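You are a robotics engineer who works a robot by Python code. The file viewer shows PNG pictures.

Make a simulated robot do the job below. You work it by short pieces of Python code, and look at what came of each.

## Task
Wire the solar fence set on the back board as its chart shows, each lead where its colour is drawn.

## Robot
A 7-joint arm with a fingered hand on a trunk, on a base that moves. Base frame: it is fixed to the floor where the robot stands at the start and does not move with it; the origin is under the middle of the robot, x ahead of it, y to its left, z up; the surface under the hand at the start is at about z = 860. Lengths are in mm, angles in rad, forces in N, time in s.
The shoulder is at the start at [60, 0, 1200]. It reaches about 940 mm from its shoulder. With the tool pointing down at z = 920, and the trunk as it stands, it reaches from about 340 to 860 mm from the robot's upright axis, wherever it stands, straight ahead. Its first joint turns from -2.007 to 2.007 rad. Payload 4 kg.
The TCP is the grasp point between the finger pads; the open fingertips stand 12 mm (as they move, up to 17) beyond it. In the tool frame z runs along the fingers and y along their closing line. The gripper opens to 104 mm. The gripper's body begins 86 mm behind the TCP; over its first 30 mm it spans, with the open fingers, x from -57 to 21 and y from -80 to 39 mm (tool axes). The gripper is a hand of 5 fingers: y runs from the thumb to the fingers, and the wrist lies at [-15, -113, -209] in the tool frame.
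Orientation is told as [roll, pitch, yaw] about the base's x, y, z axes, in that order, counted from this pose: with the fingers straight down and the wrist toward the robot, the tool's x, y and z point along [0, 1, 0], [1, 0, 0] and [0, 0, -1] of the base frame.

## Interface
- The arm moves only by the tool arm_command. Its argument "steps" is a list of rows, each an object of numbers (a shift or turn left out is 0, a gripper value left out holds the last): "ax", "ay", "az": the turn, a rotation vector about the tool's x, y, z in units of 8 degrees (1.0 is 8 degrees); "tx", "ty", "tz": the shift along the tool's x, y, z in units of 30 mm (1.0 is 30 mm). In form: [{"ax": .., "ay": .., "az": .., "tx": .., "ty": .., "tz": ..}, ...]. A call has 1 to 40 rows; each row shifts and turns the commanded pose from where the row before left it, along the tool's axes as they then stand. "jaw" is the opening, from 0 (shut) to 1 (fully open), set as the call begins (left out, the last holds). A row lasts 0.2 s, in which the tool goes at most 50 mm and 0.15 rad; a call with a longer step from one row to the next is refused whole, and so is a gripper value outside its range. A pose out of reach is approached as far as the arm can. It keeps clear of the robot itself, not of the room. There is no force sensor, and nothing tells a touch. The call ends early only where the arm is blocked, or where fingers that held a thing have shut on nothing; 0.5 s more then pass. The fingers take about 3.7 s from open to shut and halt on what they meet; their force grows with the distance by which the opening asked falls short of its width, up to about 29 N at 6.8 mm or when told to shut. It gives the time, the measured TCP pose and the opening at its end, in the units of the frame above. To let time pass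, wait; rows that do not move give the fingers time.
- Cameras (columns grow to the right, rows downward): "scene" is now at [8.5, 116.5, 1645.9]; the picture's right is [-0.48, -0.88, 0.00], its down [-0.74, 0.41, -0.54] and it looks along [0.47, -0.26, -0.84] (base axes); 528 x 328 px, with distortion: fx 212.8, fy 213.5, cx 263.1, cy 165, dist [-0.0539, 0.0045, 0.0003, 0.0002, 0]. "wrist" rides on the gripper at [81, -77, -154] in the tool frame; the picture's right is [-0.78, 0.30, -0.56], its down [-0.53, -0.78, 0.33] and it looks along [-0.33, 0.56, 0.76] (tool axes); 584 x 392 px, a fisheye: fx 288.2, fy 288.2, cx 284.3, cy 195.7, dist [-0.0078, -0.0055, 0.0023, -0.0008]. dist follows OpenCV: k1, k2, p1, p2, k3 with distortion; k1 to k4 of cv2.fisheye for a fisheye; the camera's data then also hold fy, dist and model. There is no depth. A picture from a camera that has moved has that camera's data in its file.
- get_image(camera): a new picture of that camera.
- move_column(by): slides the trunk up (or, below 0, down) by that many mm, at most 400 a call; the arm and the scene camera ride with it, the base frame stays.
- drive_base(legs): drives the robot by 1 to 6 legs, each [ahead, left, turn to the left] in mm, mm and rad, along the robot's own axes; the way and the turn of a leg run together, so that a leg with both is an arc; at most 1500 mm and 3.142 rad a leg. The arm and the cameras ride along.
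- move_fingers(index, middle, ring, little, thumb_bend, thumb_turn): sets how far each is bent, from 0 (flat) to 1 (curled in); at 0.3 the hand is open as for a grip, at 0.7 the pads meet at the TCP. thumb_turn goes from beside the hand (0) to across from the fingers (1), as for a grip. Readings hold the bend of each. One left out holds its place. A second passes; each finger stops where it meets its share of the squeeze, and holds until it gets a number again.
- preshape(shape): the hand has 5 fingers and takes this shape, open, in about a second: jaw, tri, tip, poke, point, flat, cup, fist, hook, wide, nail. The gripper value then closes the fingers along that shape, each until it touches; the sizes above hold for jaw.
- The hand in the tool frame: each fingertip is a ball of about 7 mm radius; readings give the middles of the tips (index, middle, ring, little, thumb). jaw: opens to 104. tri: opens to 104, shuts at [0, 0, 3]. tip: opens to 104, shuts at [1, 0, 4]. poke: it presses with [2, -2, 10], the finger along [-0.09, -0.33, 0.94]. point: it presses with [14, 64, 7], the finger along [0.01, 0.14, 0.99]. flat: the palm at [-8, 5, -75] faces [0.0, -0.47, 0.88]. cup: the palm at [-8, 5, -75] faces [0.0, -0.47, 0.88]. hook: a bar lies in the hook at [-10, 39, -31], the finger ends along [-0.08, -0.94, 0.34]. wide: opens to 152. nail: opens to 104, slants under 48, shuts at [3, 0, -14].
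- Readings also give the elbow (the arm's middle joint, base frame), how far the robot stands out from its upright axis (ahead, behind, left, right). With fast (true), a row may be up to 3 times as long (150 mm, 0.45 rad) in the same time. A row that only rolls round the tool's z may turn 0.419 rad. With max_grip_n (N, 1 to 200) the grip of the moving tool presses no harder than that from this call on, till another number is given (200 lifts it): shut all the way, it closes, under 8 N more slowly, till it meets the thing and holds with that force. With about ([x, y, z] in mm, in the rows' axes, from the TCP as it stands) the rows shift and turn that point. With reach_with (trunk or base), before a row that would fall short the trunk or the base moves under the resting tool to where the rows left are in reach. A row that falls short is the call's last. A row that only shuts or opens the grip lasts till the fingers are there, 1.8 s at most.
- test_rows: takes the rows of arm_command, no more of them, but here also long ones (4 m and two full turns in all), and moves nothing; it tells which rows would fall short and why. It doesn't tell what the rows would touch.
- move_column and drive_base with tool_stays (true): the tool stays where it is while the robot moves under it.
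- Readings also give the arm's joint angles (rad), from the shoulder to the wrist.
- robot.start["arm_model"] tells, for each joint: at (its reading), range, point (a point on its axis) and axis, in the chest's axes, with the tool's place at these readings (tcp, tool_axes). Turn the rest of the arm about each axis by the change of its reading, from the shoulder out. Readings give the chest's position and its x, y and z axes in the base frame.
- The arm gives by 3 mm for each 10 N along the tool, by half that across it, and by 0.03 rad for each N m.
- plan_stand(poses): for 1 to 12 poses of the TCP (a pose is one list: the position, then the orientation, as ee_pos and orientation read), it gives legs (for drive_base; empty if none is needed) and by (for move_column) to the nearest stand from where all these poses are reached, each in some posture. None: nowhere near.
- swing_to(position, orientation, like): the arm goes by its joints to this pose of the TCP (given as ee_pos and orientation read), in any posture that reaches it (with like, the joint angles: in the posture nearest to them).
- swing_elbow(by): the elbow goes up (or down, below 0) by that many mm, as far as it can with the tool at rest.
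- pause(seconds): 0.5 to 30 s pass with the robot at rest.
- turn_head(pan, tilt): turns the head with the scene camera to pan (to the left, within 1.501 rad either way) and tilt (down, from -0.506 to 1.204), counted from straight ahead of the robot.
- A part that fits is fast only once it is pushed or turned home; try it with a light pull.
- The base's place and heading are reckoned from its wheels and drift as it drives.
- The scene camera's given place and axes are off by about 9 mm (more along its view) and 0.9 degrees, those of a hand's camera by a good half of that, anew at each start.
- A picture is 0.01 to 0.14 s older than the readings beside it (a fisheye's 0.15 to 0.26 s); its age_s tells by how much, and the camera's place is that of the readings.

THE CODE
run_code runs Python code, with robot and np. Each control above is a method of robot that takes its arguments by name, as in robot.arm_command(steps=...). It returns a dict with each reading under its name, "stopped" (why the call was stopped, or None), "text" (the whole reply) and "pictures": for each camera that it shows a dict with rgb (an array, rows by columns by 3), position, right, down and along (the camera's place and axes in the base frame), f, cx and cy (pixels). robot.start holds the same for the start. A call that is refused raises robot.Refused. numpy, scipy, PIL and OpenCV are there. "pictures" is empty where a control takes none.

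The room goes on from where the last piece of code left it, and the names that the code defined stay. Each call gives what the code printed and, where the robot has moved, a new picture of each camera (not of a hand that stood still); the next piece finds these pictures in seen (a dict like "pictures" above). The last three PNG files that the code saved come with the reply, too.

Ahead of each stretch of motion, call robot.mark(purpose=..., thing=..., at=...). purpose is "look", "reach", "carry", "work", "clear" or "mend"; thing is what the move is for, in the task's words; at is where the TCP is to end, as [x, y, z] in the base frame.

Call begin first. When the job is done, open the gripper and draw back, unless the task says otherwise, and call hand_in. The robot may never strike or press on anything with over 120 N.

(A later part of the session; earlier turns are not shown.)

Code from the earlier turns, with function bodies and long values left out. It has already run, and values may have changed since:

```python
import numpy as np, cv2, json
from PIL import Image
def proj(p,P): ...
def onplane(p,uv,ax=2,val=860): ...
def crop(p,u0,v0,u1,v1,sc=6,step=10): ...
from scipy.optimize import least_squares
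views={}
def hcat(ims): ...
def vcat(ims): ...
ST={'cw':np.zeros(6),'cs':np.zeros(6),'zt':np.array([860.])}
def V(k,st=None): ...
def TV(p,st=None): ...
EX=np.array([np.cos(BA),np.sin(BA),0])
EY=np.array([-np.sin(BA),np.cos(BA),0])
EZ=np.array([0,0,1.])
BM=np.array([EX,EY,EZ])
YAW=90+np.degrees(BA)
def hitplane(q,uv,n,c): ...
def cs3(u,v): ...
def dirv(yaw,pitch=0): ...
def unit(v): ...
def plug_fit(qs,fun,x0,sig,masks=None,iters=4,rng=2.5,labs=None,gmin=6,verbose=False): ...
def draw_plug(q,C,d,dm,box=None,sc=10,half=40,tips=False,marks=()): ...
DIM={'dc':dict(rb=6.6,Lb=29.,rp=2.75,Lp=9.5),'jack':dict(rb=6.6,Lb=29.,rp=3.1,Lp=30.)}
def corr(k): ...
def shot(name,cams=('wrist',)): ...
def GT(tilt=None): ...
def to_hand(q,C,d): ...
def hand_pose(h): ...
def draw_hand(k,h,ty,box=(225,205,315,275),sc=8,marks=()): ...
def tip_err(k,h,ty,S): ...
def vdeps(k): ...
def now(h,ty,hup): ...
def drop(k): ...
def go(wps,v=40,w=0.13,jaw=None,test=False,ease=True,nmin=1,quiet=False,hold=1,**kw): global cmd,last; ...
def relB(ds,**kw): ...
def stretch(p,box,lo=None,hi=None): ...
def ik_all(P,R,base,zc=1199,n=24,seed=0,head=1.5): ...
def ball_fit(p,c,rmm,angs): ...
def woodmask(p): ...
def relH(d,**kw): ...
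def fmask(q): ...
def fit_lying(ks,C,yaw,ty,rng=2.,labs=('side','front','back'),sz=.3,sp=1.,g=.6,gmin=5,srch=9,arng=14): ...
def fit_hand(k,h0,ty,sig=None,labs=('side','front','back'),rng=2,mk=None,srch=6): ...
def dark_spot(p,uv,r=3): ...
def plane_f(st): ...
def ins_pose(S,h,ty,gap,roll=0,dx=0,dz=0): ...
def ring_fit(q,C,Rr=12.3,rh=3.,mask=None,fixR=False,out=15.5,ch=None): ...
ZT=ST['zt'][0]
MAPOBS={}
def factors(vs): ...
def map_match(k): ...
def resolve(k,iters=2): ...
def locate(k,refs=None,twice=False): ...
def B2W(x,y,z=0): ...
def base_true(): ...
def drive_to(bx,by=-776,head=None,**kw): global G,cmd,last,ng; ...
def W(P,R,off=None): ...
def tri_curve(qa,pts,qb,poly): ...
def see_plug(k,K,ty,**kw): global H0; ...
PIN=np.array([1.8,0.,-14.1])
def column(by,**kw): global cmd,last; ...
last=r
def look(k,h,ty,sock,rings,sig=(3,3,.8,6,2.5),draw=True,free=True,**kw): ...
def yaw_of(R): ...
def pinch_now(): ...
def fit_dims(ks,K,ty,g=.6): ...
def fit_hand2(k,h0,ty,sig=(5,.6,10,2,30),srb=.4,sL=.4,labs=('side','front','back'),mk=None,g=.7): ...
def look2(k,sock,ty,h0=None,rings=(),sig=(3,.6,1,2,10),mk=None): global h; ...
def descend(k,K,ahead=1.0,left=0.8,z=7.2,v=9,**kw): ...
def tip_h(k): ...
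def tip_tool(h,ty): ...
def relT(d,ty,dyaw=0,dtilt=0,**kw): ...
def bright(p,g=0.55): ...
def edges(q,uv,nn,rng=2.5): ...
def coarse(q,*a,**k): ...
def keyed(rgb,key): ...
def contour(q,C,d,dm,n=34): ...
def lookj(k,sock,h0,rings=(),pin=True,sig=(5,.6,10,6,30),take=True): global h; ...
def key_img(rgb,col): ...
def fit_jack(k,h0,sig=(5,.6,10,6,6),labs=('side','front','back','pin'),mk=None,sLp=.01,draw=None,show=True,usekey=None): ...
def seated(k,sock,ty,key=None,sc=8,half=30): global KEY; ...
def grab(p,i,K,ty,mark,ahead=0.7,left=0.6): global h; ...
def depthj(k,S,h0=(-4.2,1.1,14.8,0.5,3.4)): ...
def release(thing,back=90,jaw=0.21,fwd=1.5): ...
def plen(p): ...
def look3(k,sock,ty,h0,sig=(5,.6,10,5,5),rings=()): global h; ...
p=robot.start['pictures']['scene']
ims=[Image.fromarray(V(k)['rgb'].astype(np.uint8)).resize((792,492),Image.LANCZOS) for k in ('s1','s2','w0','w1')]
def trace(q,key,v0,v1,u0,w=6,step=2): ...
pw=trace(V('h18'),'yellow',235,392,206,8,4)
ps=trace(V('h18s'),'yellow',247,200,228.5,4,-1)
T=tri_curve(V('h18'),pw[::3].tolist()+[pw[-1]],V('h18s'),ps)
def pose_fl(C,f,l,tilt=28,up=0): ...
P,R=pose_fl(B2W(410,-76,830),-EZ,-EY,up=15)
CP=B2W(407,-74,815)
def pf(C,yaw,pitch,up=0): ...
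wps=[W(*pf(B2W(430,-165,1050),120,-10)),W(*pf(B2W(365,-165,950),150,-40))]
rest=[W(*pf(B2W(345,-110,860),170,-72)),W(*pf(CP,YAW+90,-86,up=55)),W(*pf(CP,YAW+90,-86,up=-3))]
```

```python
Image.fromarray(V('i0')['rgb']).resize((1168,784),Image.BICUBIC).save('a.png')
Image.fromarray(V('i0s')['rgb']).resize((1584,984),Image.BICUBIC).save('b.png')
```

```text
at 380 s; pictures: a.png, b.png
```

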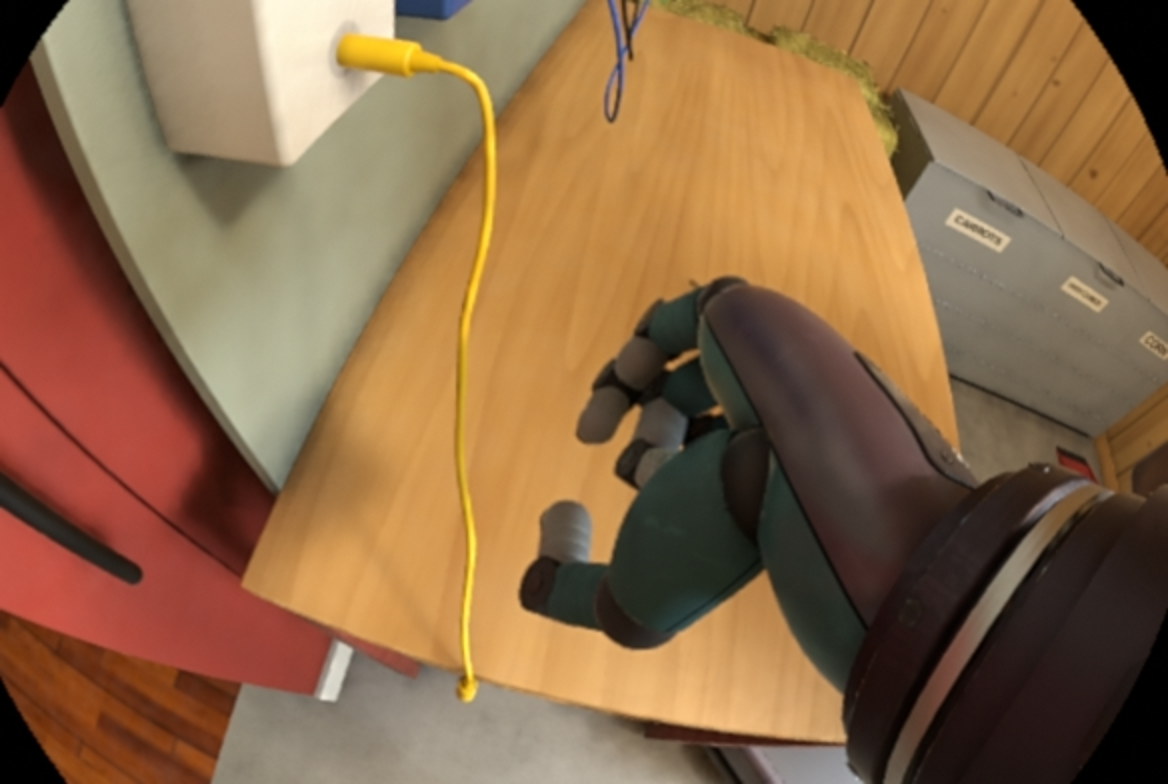

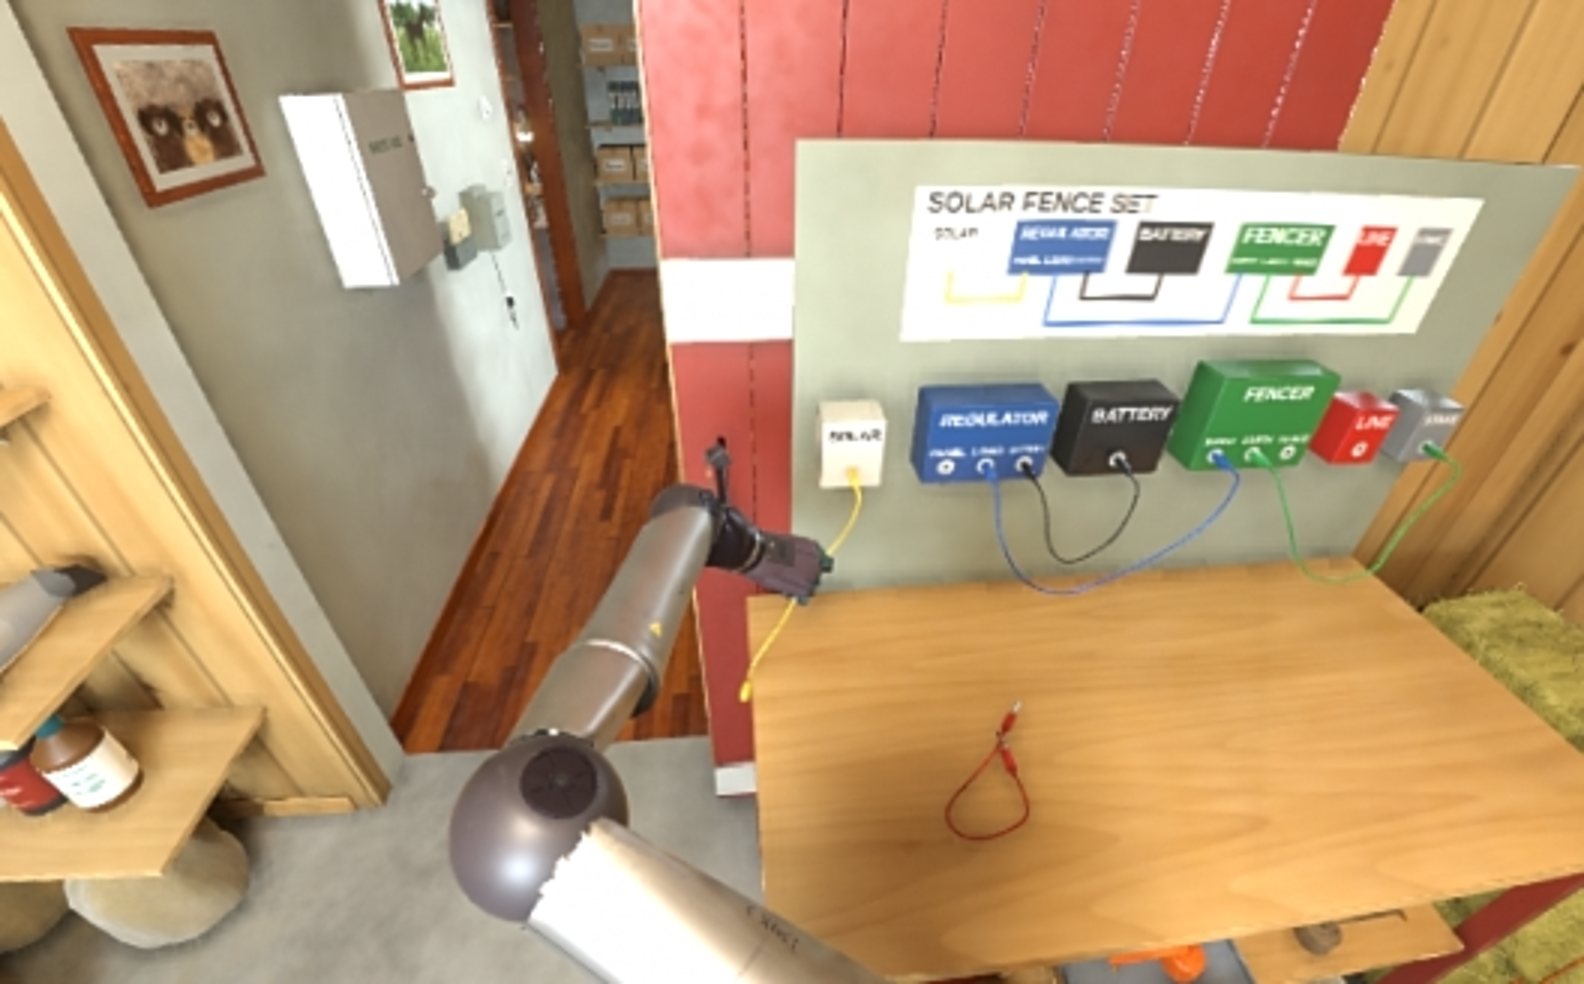

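```python
print(CP, BM@CP)
go(wps+rest[:1],test=True)
robot.mark(purpose='reach',thing='yellow lead, second plug',at=[float(v) for v in pf(CP,YAW+90,-86)[0]])
go(wps,jaw=0.26,max_grip_n=200)
shot('i1',cams=('wrist','scene'))
Image.fromarray(V('i1')['rgb']).resize((1168,784),Image.BICUBIC).save('a.png')
```

```text
[ 400.578 -103.26   815.   ] [407. -74. 815.]
19 every row is in reach

14 rows; stopped None t 382.7 pos [ 351.2 -195.8  934.4] errB [ 0.  -0.4 -2.2] [ 0.001 -0.002 -0.003] gap 26.8 tips [3.8, 21.0, -14.1] [2.2, -20.9, -15.2] q [-1.063, 1.129, -0.883, 1.422, 0.195, 0.632, 0.883] elbow [238.9, -580.9, 1322.2] chest [496.1, -813.1, 1171.1]
at 383 s; pictures: scene, wrist, a.png
```

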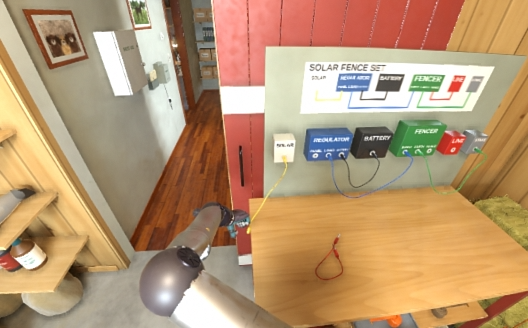

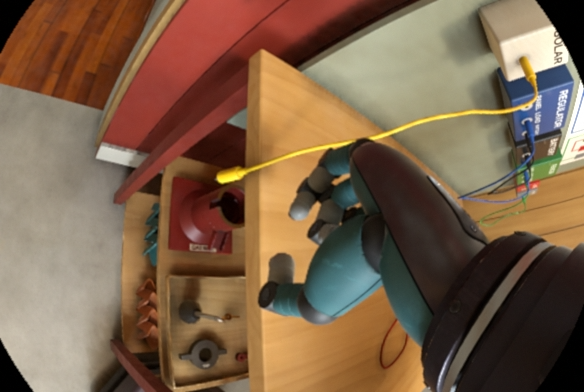

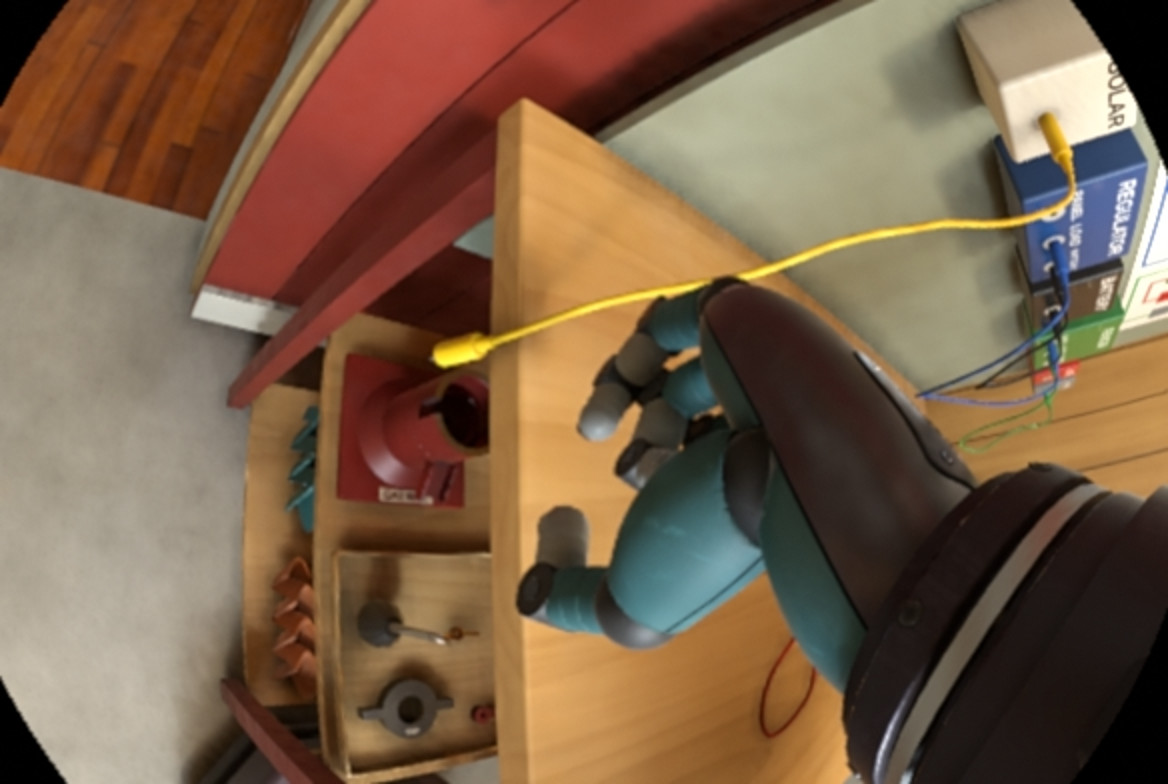

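```python
import copy
ST_bak=copy.deepcopy(ST)
q0=V('i0');q1=V('i1');qs=V('i1s')
print(proj(q1,ST['psolar']),proj(q1,CP),proj(q0,CP),proj(qs,CP))
ims=[crop(q1,200,150,270,200,sc=10),crop(q0,205,315,275,365,sc=10),crop(qs,230,212,265,237+0,sc=20)]
im=Image.new('RGB',(1400,1000)); im.paste(ims[0],(0,0)); im.paste(ims[1],(700,0)); im.paste(ims[2],(0,500)); im.paste(crop(q1,490,40,560,90,sc=10),(700,500)); im.save('a.png')
```

```text
[524.657  62.352] [230.581 173.192] [232.086 343.521] [248.013 230.252]
at 383 s; pictures: a.png
```

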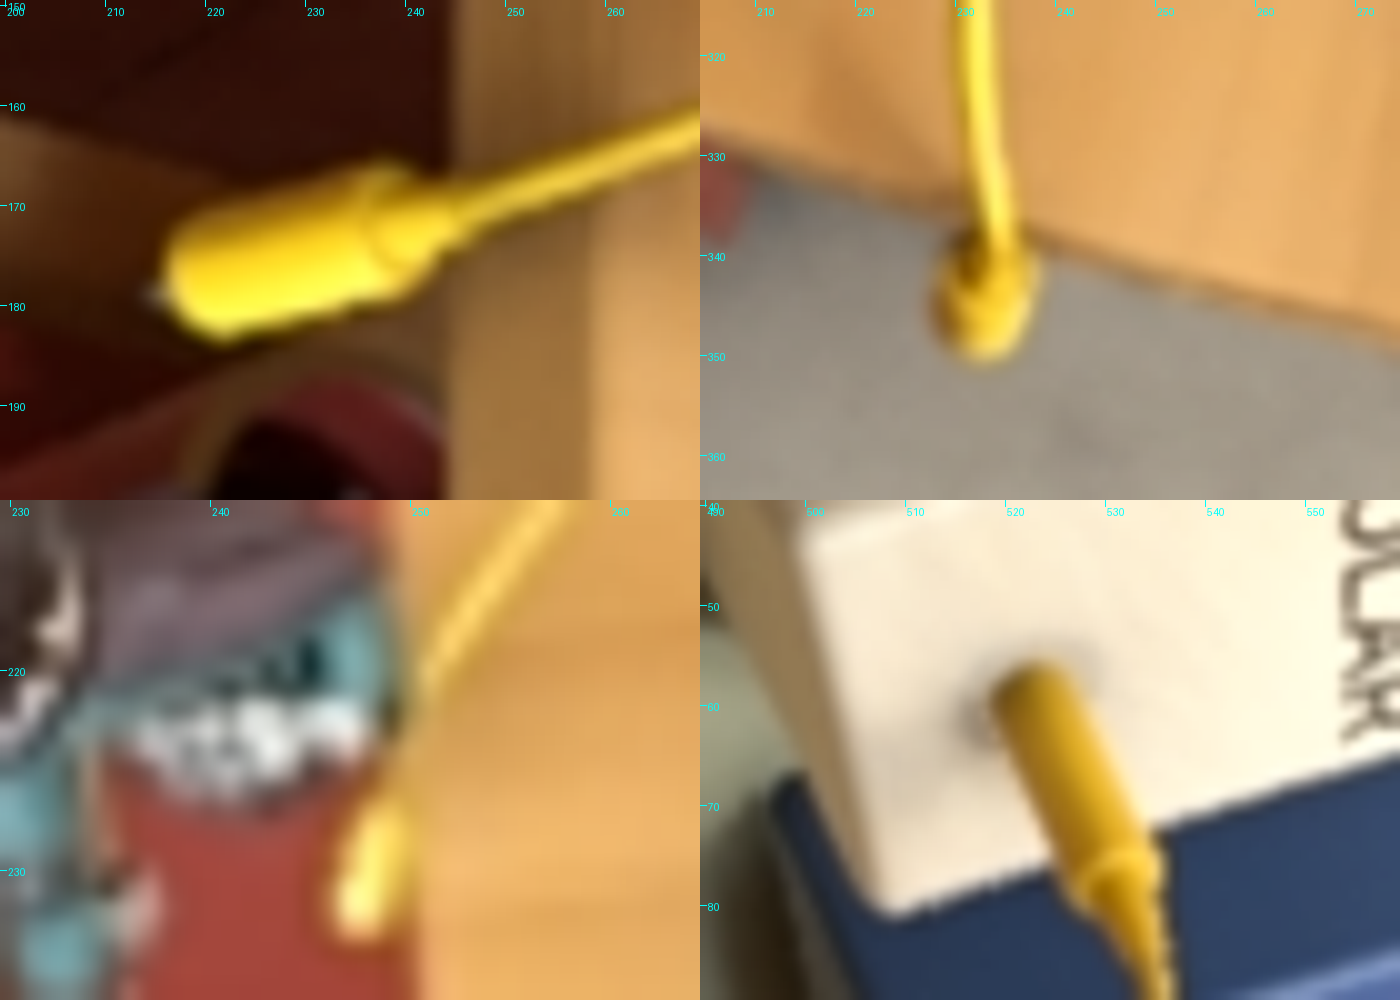

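```python
try: locate('i1',twice=True)
except Exception as e: print(e)
D=DIM['dcy']
def hang(x):  # board X,Y,Z, lean toward -X, lean toward -Y (deg)
    d=unit(-EZ-EX*np.tan(np.radians(x[3]))-EY*np.tan(np.radians(x[4]))); return B2W(*x[:3]),d,D
KEY=None
qs_=[bright(V('i0'),.8),bright(V('i1'),.8)]
qs_[0]['key']=keyed(V('i0')['rgb'],'yellow')
xh,sd,e=plug_fit(qs_,hang,[407,-75.5,814.5,4,0],[5,5,5,8,8],labs=['side','front','back'],rng=3,iters=6); print(xh.round(2),sd.round(2),e)
im=Image.new('RGB',(1400,700))
for i,q in enumerate(qs_): im.paste(draw_plug(q,*hang(xh),half=35),(700*i,0))
im.save('a.png')
q=V('i1'); 
for uv in [(258.5,155),(258.5,195),(260,50)]: print(BM@onplane(q,uv,2,ZT))
print([(BM@p).round(1) for p in hitplane(q,np.array([(244.5,155),(243.8,195.)]),EX,416)])
```

```text
i1 4 dv [ 0.05 -0.62 -0.3   1.13  1.99 -2.33] g [5.6  1.78 1.16]
[408.55 -74.72 809.32   9.98  -4.56] [0.22 0.1  0.58 1.07 0.41] 0.6076169725483923
[411.204 -66.472 859.947]
[ 411.607 -110.359  859.947]
[409.521  86.795 859.947]
[array([416. , -54.5, 828.8]), array([ 416. , -102.8,  829.4])]
at 383 s; pictures: a.png
```

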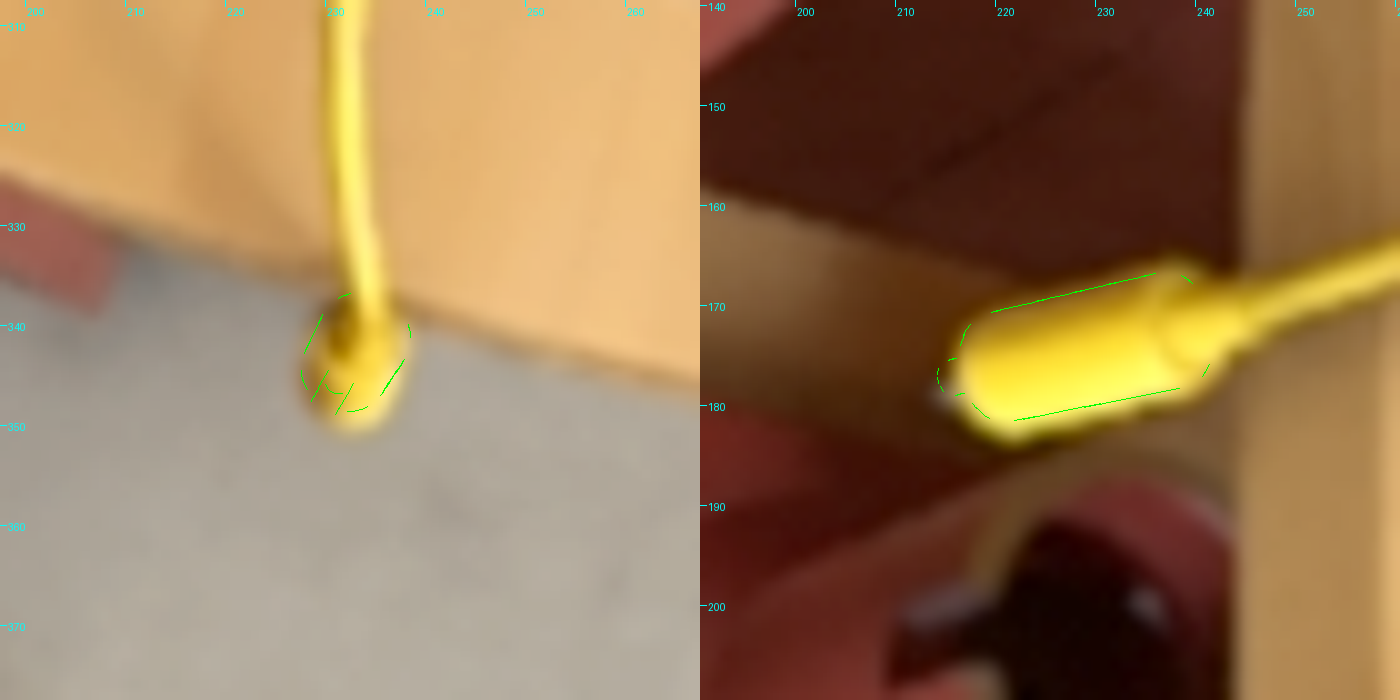

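```python
ST.clear(); ST.update(copy.deepcopy(ST_bak)); MAPOBS.pop('i1',None)
CP=B2W(407.5,-75,812)
go([rest[0],W(*pf(CP,YAW+90,-84,up=50))],v=32,hold=2)
shot('i2',cams=('wrist','scene'))
q=V('i2'); c=proj(q,CP).round().astype(int); print(c)
draw_plug(q,*hang([407.5,-75,812,7,-2]),half=50).save('a.png')
```

```text
11 rows; stopped None t 385.7 pos [ 360.9 -104.2  808.4] errB [ 1.5 -0.4 -2.4] [-0.002  0.003 -0.002] gap 26.8 tips [3.8, 21.0, -14.1] [2.2, -20.9, -15.2] q [-0.838, 1.772, -0.974, 0.548, -0.143, 1.023, 0.684] elbow [267.1, -508.3, 1100.2] chest [496.1, -812.7, 1171.1]
[284 261]
at 386 s; pictures: scene, wrist, a.png
```

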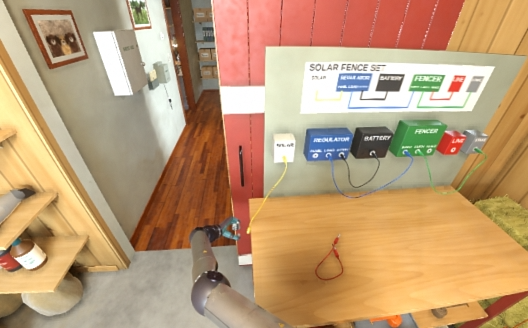

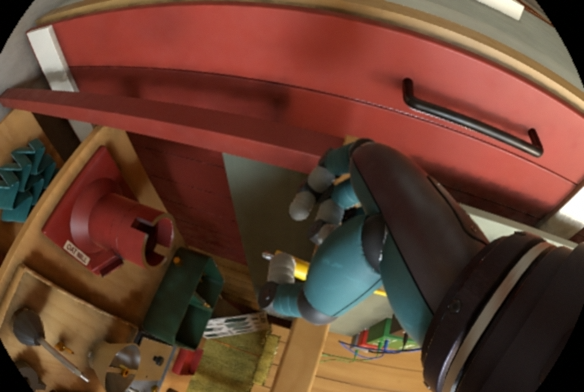

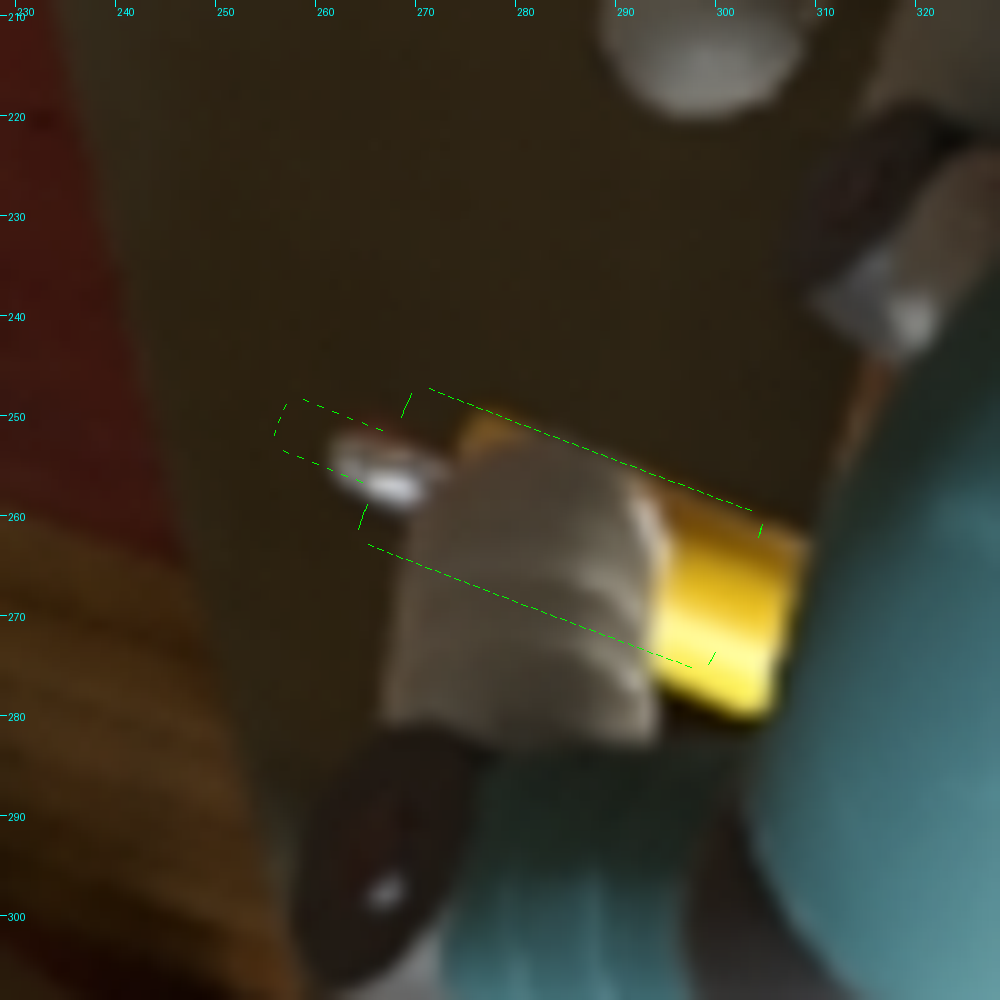

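```python
def lin(q,g=1.3):
    return bright(q,g)
qs_=[bright(V('i0'),.8),lin(V('i1')),bright(V('i2'),.9)]
qs_[0]['key']=keyed(V('i0')['rgb'],'yellow')
xh,sd,e=plug_fit(qs_,hang,[406,-76.5,816.5,6,-1],[5,5,5,8,8],masks=[None,None,fmask(V('i2'))],labs=['side','front','back','pin','tip'],rng=2.5,iters=6); print(xh.round(2),sd.round(2),e)
print(set(contour(qs_[2],*hang(xh))[2]))
im=Image.new('RGB',(1400,1400))
for i,q in enumerate(qs_+[V('i2s')]): im.paste(draw_plug(q,*hang(xh),half=35) if i<3 else draw_plug(q,*hang(xh),half=17,sc=20,marks=[V('i2')['P']+V('i2')['R']@np.array(last['fingertips'][j]) for j in (0,4)]),(700*(i%2),700*(i//2)))
im.save('a.png')
```

```text
[408.17 -74.8  812.06   5.33  -3.88] [0.21 0.09 0.35 0.61 0.25] 0.4976202760407355
{np.str_('pin'), np.str_('front'), np.str_('side'), np.str_('back'), np.str_('tip')}
at 386 s; pictures: a.png
```

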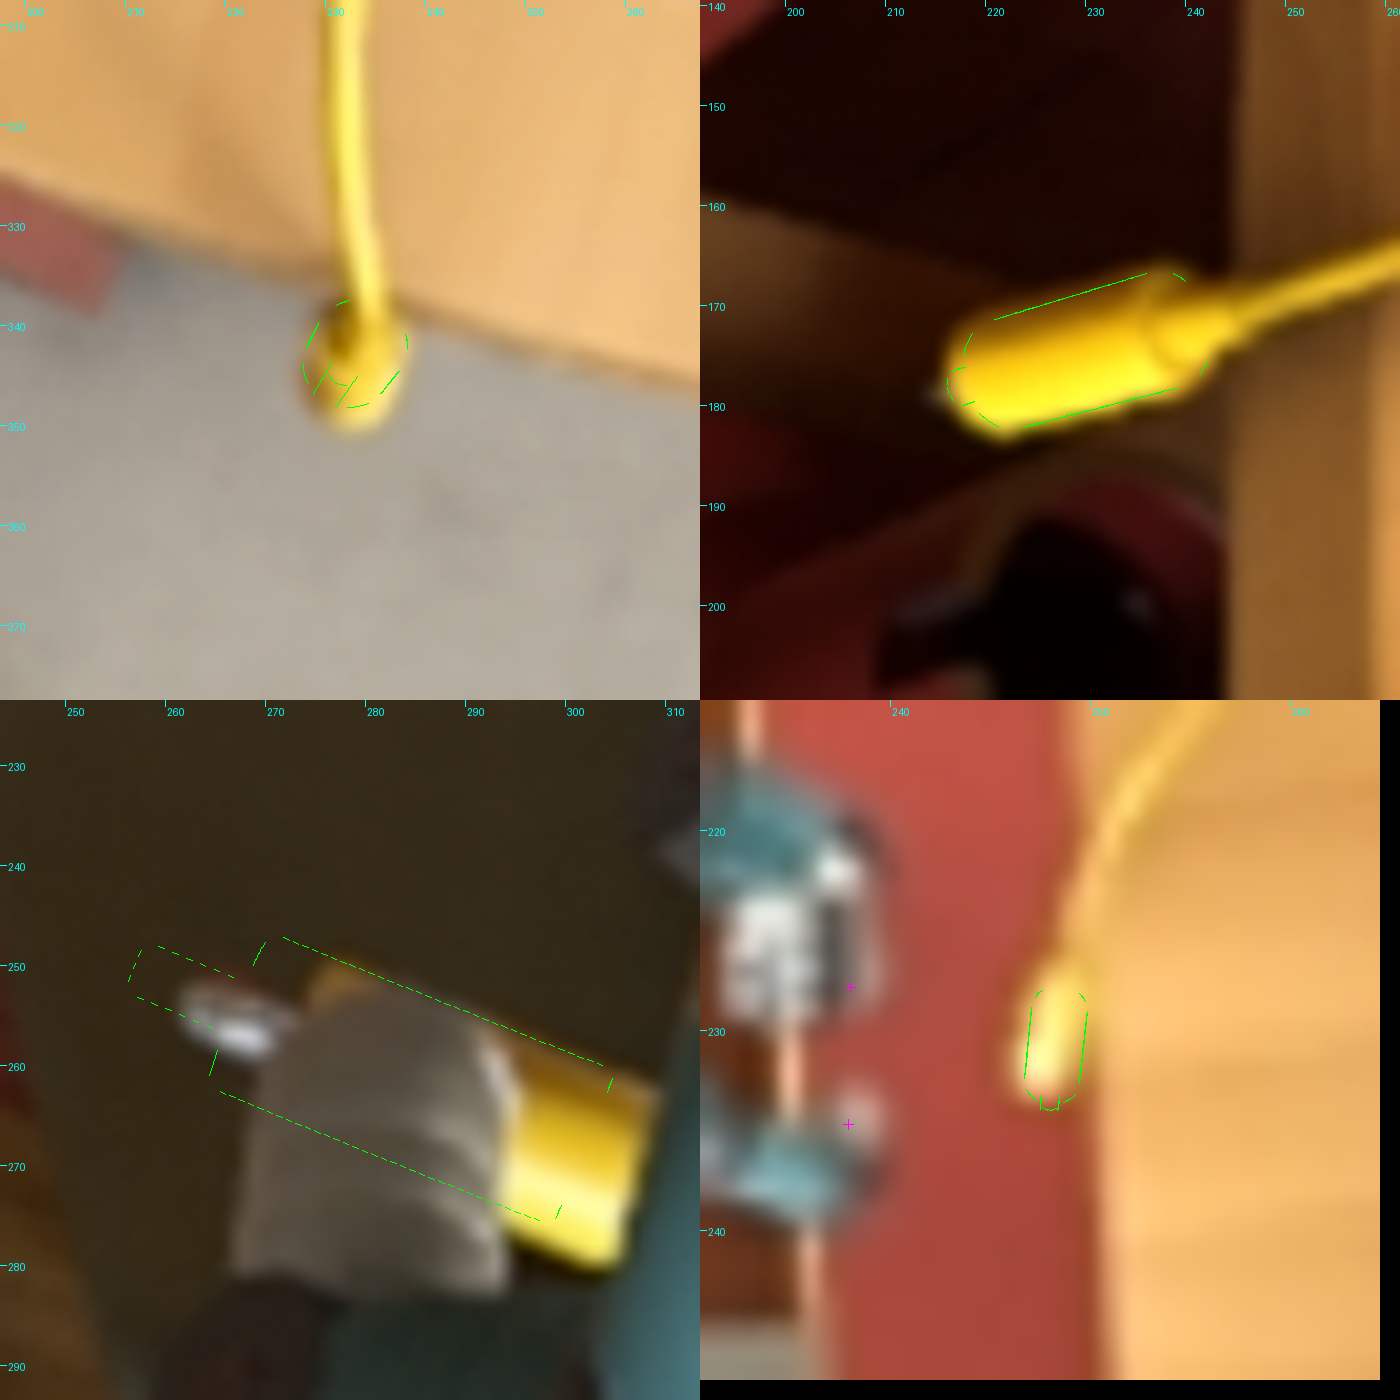

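```python
q0,q1,q2,qs=V('i0'),V('i1'),V('i2'),V('i2s')
def f(x):
    C,d,_=hang(x); T=C+d*(D['Lb']/2+9)
    a,b=proj(q2,C+d*14),proj(q2,C-d*14); n=unit(b-a); n=np.array([-n[1],n[0]])
    return np.r_[proj(q2,T)-[261.6,254.3],(np.array([300,268.1])-a)@n*2,(proj(q1,T)-[215.2,178.8])*.7,(proj(q1,C-d*14.6)-[239.3,172.5])*.7,(proj(q0,C)-[232.8,344.2])*.7,(proj(qs,C)-[247.4,230.4])*2,(x[3]-7)/4]
so=least_squares(f,[405,-76,816,6,-1]); xh=so.x; print(xh.round(1),so.fun.round(1),np.sqrt(np.diag(np.linalg.inv(so.jac.T@so.jac))).round(1))
im=Image.new('RGB',(1400,1400))
for i,q in enumerate(qs_+[V('i2s')]): im.paste(draw_plug(q,*hang(xh),half=35) if i<3 else draw_plug(q,*hang(xh),half=17,sc=20),(700*(i%2),700*(i//2)))
im.save('a.png'); print(to_hand(q2,*hang(xh)[:2]).round(1), BM@corr('i2')[0])
```

```text
[404.9 -77.2 817.2   9.3  -0.3] [-0.  -0.3  0.1  0.8  0.3 -0.1 -0.3  0.7  0.9  0.4  0.3  0.6] [1.1 0.6 0.8 3.  1.9]
[-11.8   1.9 -31.3  -0.5   3.2] [ 1.999 -0.31  -2.028]
at 386 s; pictures: a.png
```

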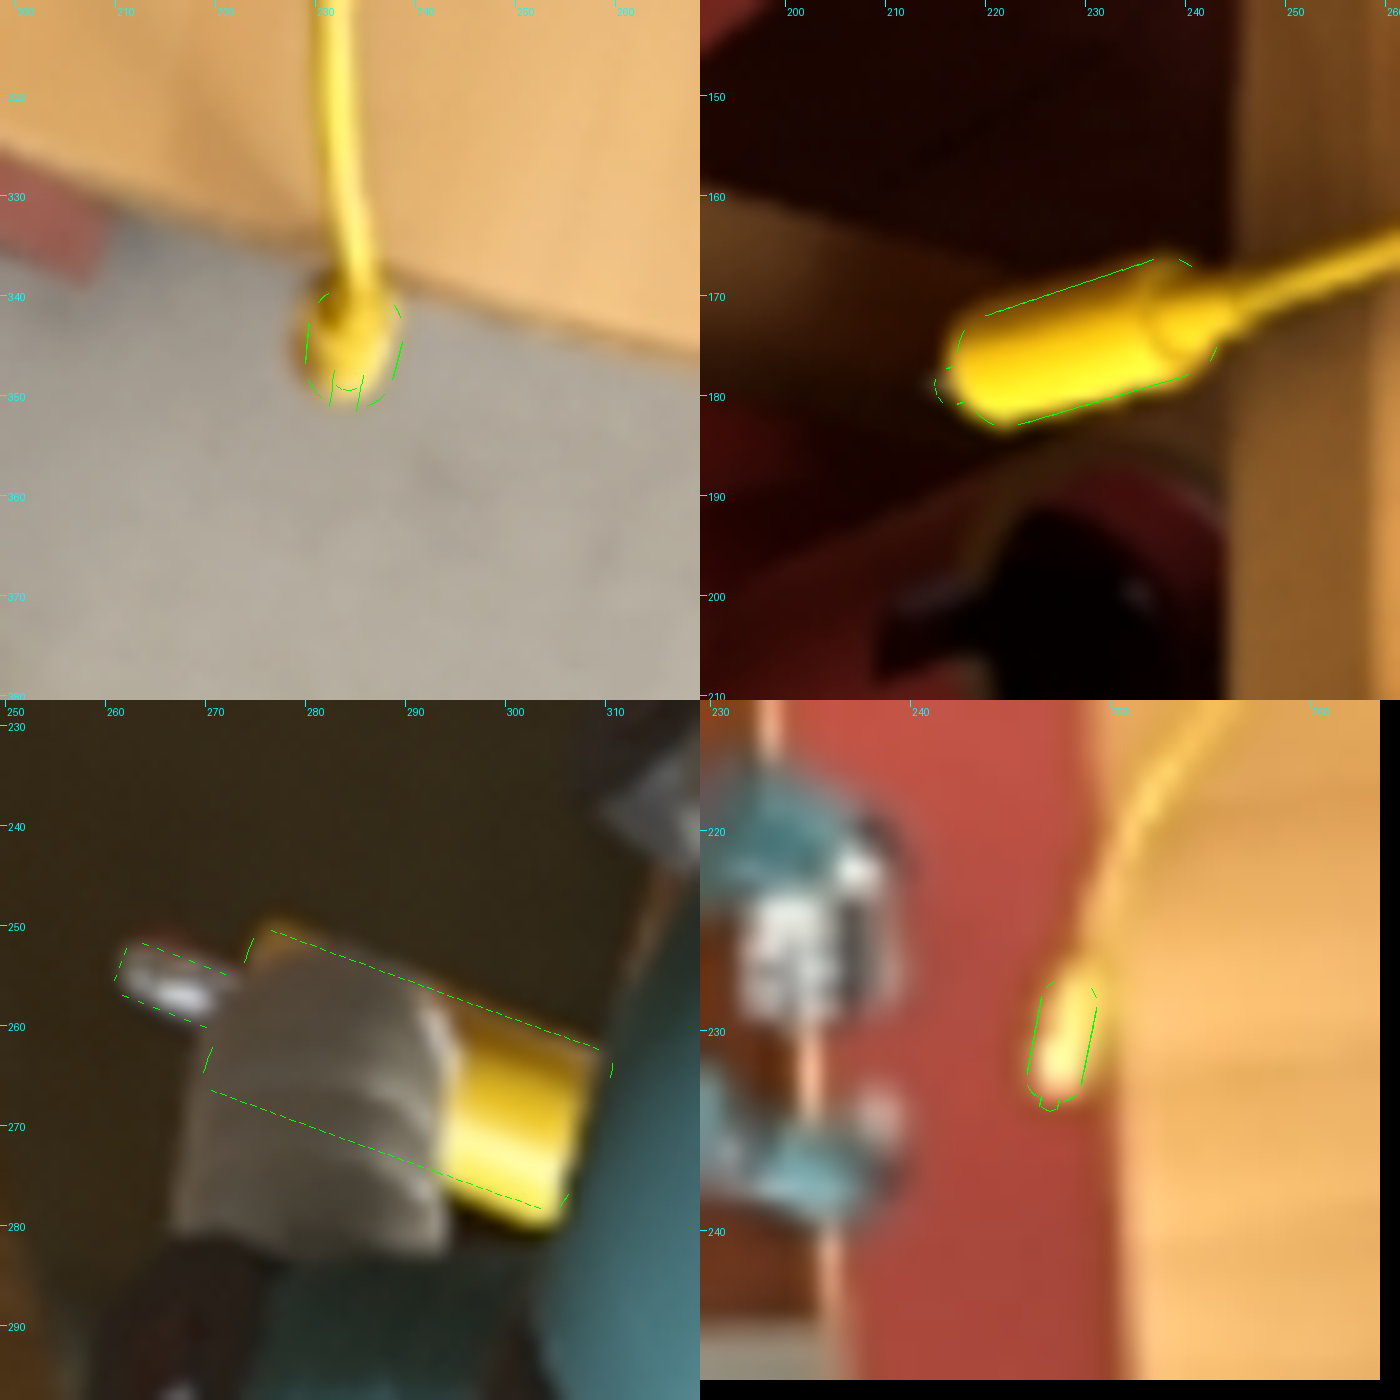

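```python
relH([-9.3,1,-30.5],v=14,hold=2)
shot('i3',cams=('wrist','scene'))
q3=V('i3'); print(to_hand(q3,*hang(xh)[:2]).round(1))
im=Image.new('RGB',(1700,1000)); im.paste(draw_plug(bright(q3,.8),*hang(xh),half=50),(0,0)); im.paste(draw_plug(V('i3s'),*hang(xh),half=17,sc=20,marks=[q3['P']+q3['R']@np.array(last['fingertips'][j]) for j in (0,4)]),(1000,0)); im.save('a.png')
```

```text
6 rows; stopped None t 386.9 pos [ 390.1 -108.3  814.3] errB [-0.4 -1.3 -2.6] [-0.001  0.002  0.002] gap 26.8 tips [3.8, 21.0, -14.1] [2.2, -20.9, -15.2] q [-0.874, 1.728, -0.974, 0.721, -0.148, 0.901, 0.686] elbow [258.1, -513.8, 1112.4] chest [496.2, -812.7, 1171.1]
[-3.8  0.2 -1.9 -0.5  3.2]
at 387 s; pictures: scene, wrist, a.png
```

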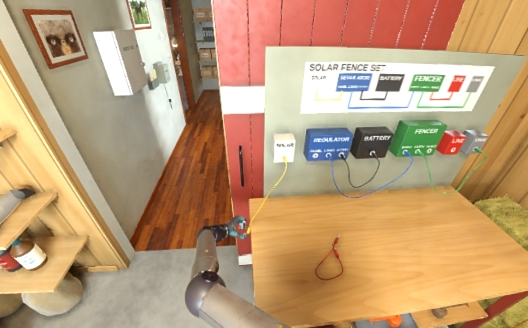

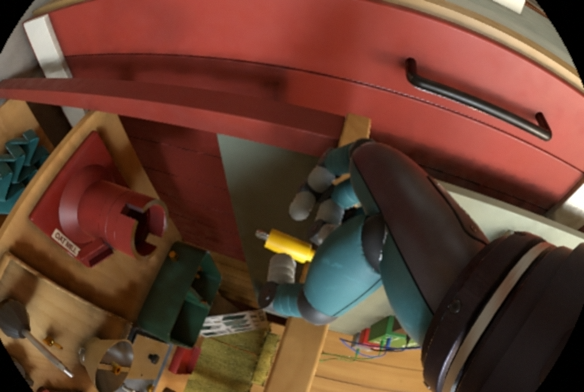

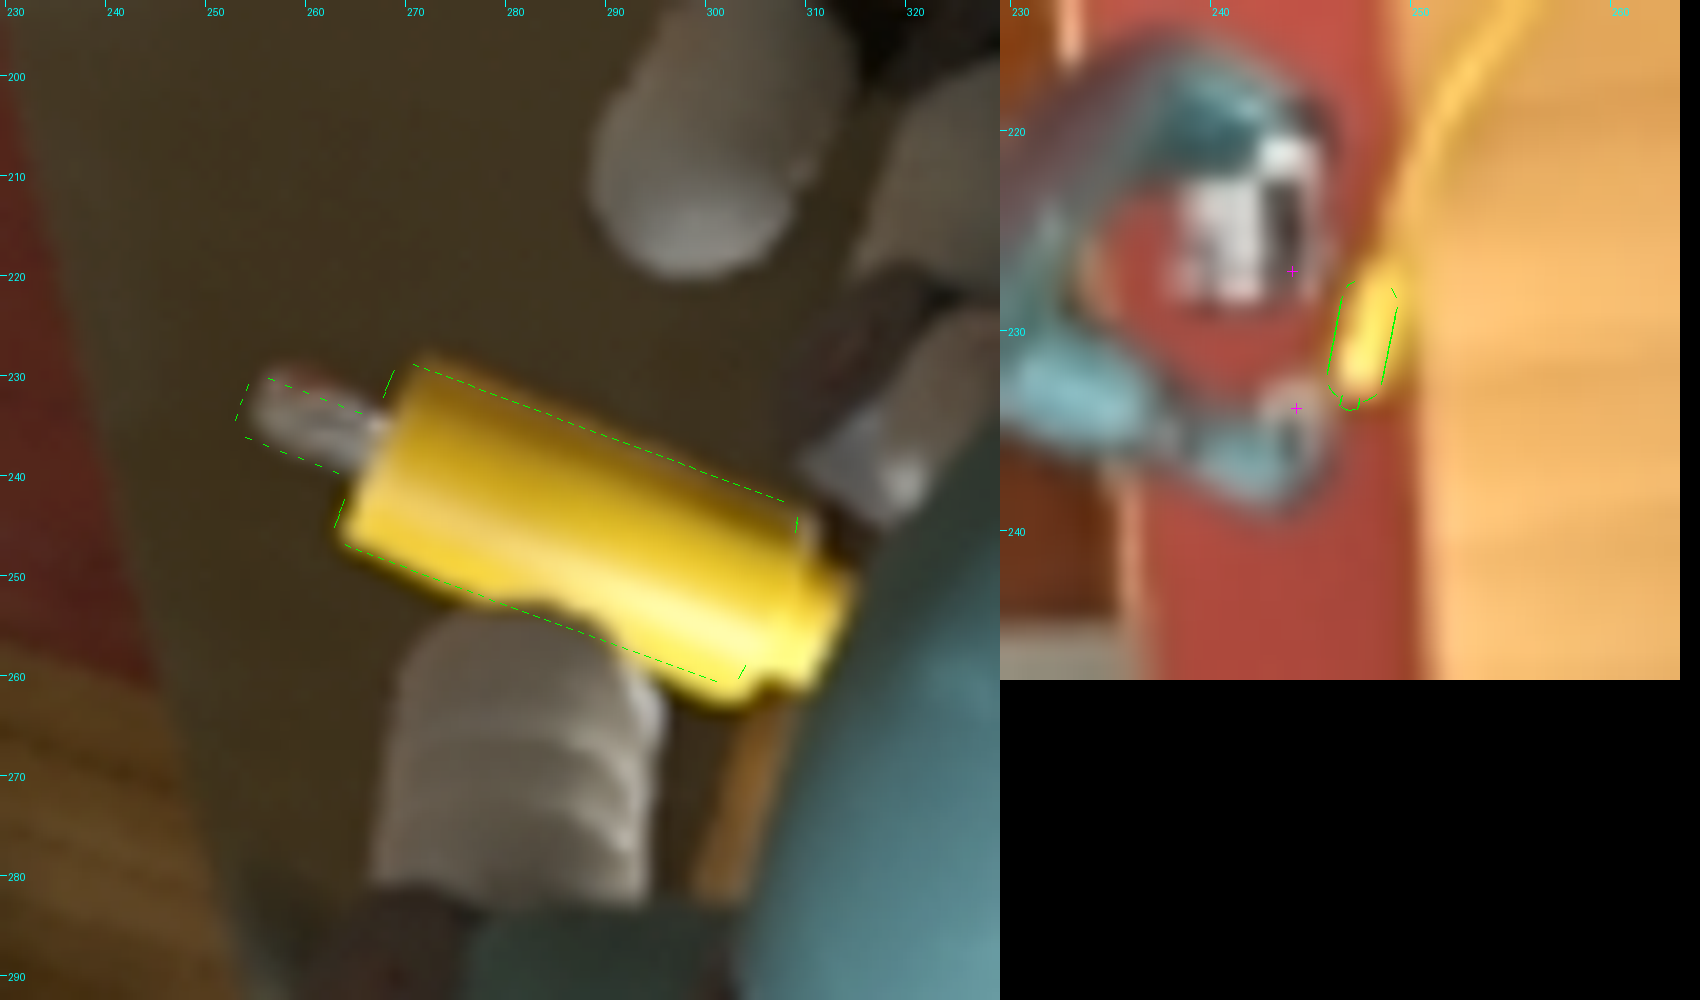

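```python
for g in (.6,1.,1.6):
    fit_hand2('i3',[-4.6,0.2,-2,-.5,3],'dcy',sig=(5,5,10,5,2),srb=.01,sL=.01,g=g)
relH([-2.0,-0.6,-16.5],v=8,jaw=0.17,hold=2)
shot('i4',cams=('wrist','scene'))
q4=V('i4'); print(to_hand(q4,*hang(xh)[:2]).round(1))
im=Image.new('RGB',(1700,1000)); im.paste(draw_plug(bright(q4,.8),*hang(xh),half=50),(0,0)); im.paste(draw_plug(V('i4s'),*hang(xh),half=17,sc=20,marks=[q4['P']+q4['R']@np.array(last['fingertips'][j]) for j in (0,4)]),(1000,0)); im.save('a.png')
```

```text
i3 [-4.94  3.9   6.27 -2.04  5.38  6.7  29.25] [0.16 0.67 1.43 1.14 2.28 0.02 0.01] 0.38 uv [287.6 245.4] slope 23.0
i3 [-4.95  3.04  4.41 -1.98  5.3   6.69 29.25] [0.18 0.59 1.25 0.32 0.17 0.02 0.01] 0.32 uv [287.6 245.4] slope 22.9
i3 [-4.95  1.94  2.   -2.09  5.29  6.69 29.25] [0.2  0.46 0.99 1.19 2.55 0.01 0.01] 0.25 uv [287.6 245.4] slope 23.0
6 rows; stopped None t 388.2 pos [ 409.  -108.9  814.9] errB [ 1.9 -1.1 -2.3] [-0.001  0.002  0.002] gap 17.5 tips [3.3, 16.3, -14.6] [2.9, -16.5, -15.0] q [-0.878, 1.716, -0.976, 0.782, -0.152, 0.848, 0.686] elbow [256.1, -516.4, 1115.6] chest [496.2, -812.7, 1171.1]
[-0.5  1.5 16.  -0.4  3.2]
at 388 s; pictures: scene, wrist, a.png
```

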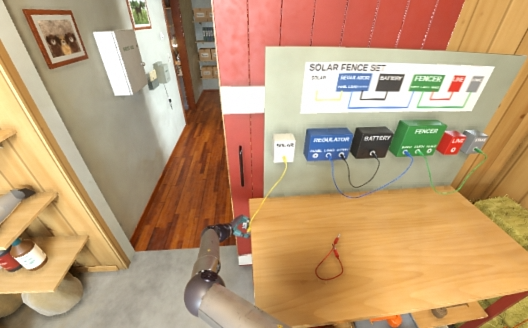

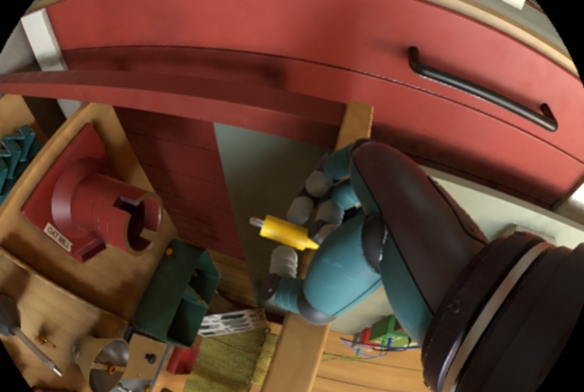

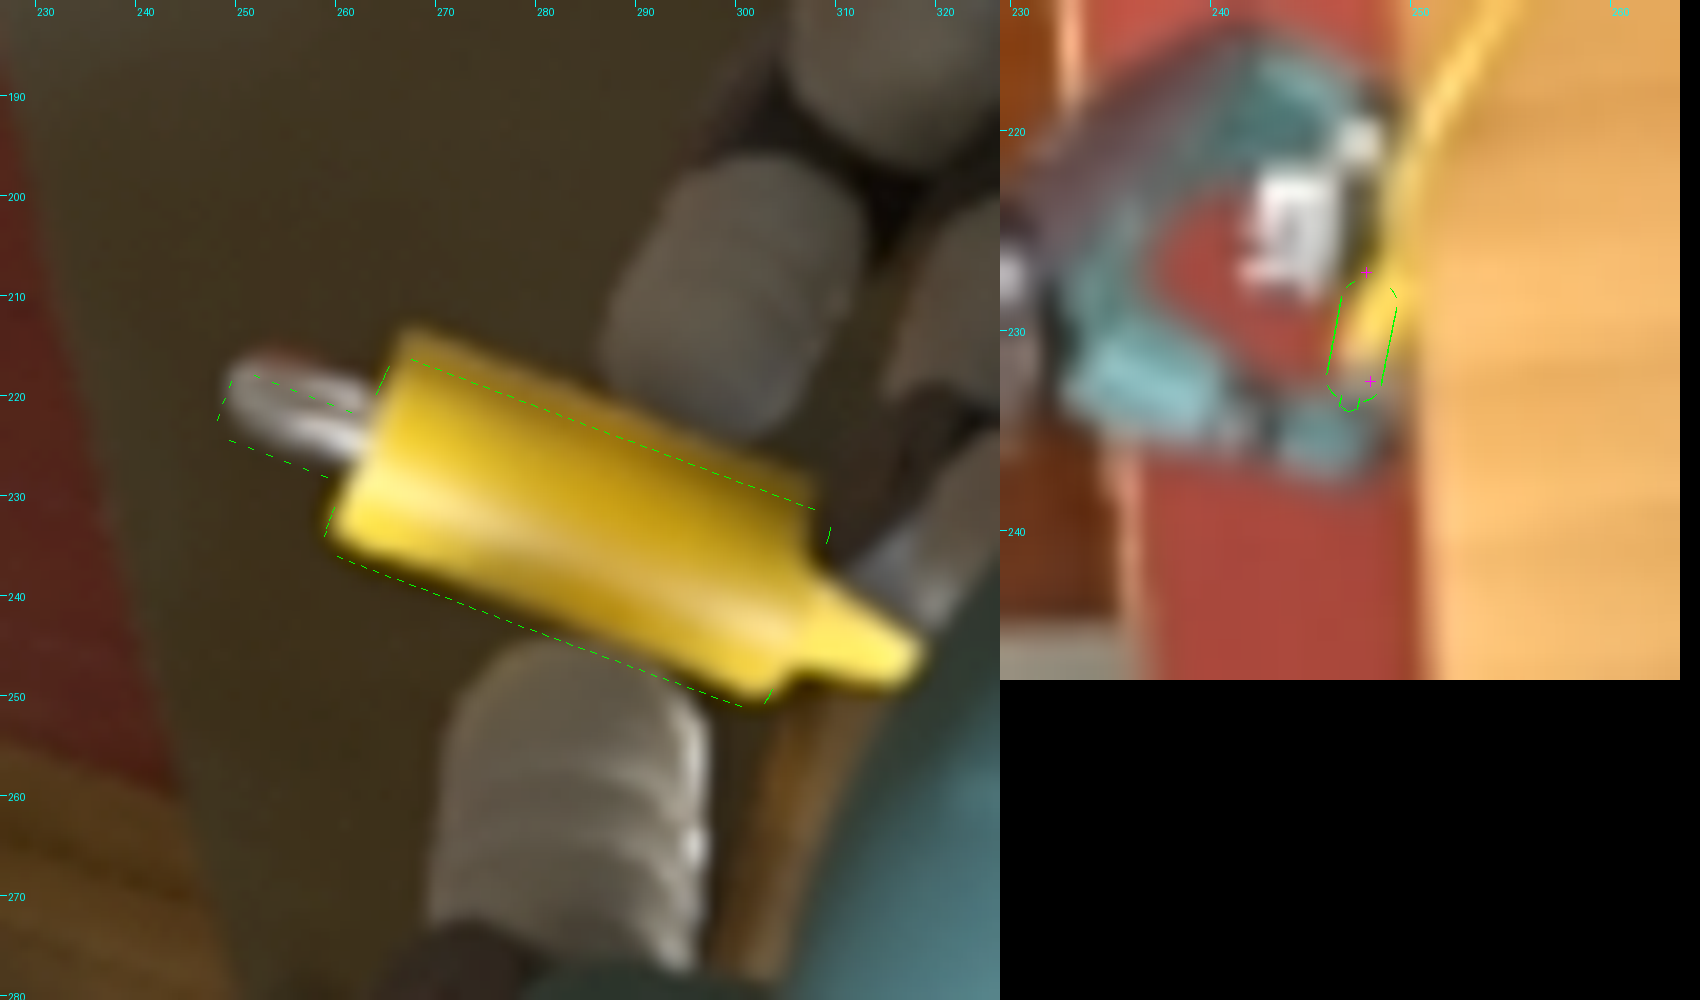

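```python
for g in (1.,1.6,2.2):
    fit_hand2('i4',[-.5,.5,16,-.5,3],'dcy',sig=(5,5,10,5,2),srb=.01,sL=.01,g=g)
print(proj(TV(views['i4']),hand_pose(np.array([-2,1,13.5,1,4]))[0]))
relH([1.0,0,3.0],hold=1,quiet=True)
relH([0,0,0],jaw=0.0,max_grip_n=3,hold=1)
shot('i5',cams=('wrist','scene'))
q4=V('i5'); print(to_hand(q4,*hang(xh)[:2]).round(1))
h=fit_hand2('i5',[-1.5,1,14,0,3],'dcy',sig=(5,.6,10,5,3),g=1.3)[:5]; draw_hand('i5',h,'dcy',box=(225,190,335,285)).save('a.png')
```

```text
i4 [-0.97  2.26 20.97  0.54  6.03  6.68 29.25] [0.24 0.41 0.81 1.44 2.76 0.01 0.01] 0.25 uv [285.5 231.9] slope 21.1
i4 [-0.95  0.78 18.09 -0.06  4.95  6.68 29.25] [0.19 0.37 0.74 1.23 2.34 0.01 0.01] 0.19 uv [285.6 231.8] slope 21.2
i4 [-0.96 -0.32 15.94 -0.67  3.74  6.68 29.25] [0.16 0.36 0.73 1.01 1.9  0.01 0.01] 0.18 uv [285.7 231.8] slope 21.2
[286.097 235.704]
2 rows; stopped None t 390.5 pos [ 405.3 -107.5  815.2] errB [ 1.2  0.  -1.3] [-0.003  0.002 -0.001] gap 8.5 tips [2.6, 11.4, -12.8] [3.1, -13.4, -15.6] q [-0.876, 1.719, -0.976, 0.77, -0.152, 0.859, 0.686] elbow [256.5, -513.1, 1119.3] chest [496.2, -812.7, 1171.1]
[-0.5  1.4 12.3 -0.5  3.3]
i5 [-1.11  0.76 16.41  1.43  2.4   6.11 29.03] [0.18 0.61 1.25 1.38 2.84 0.13 0.28] 0.23 uv [285.5 233. ] slope 18.7
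at 391 s; pictures: scene, wrist, a.png
```

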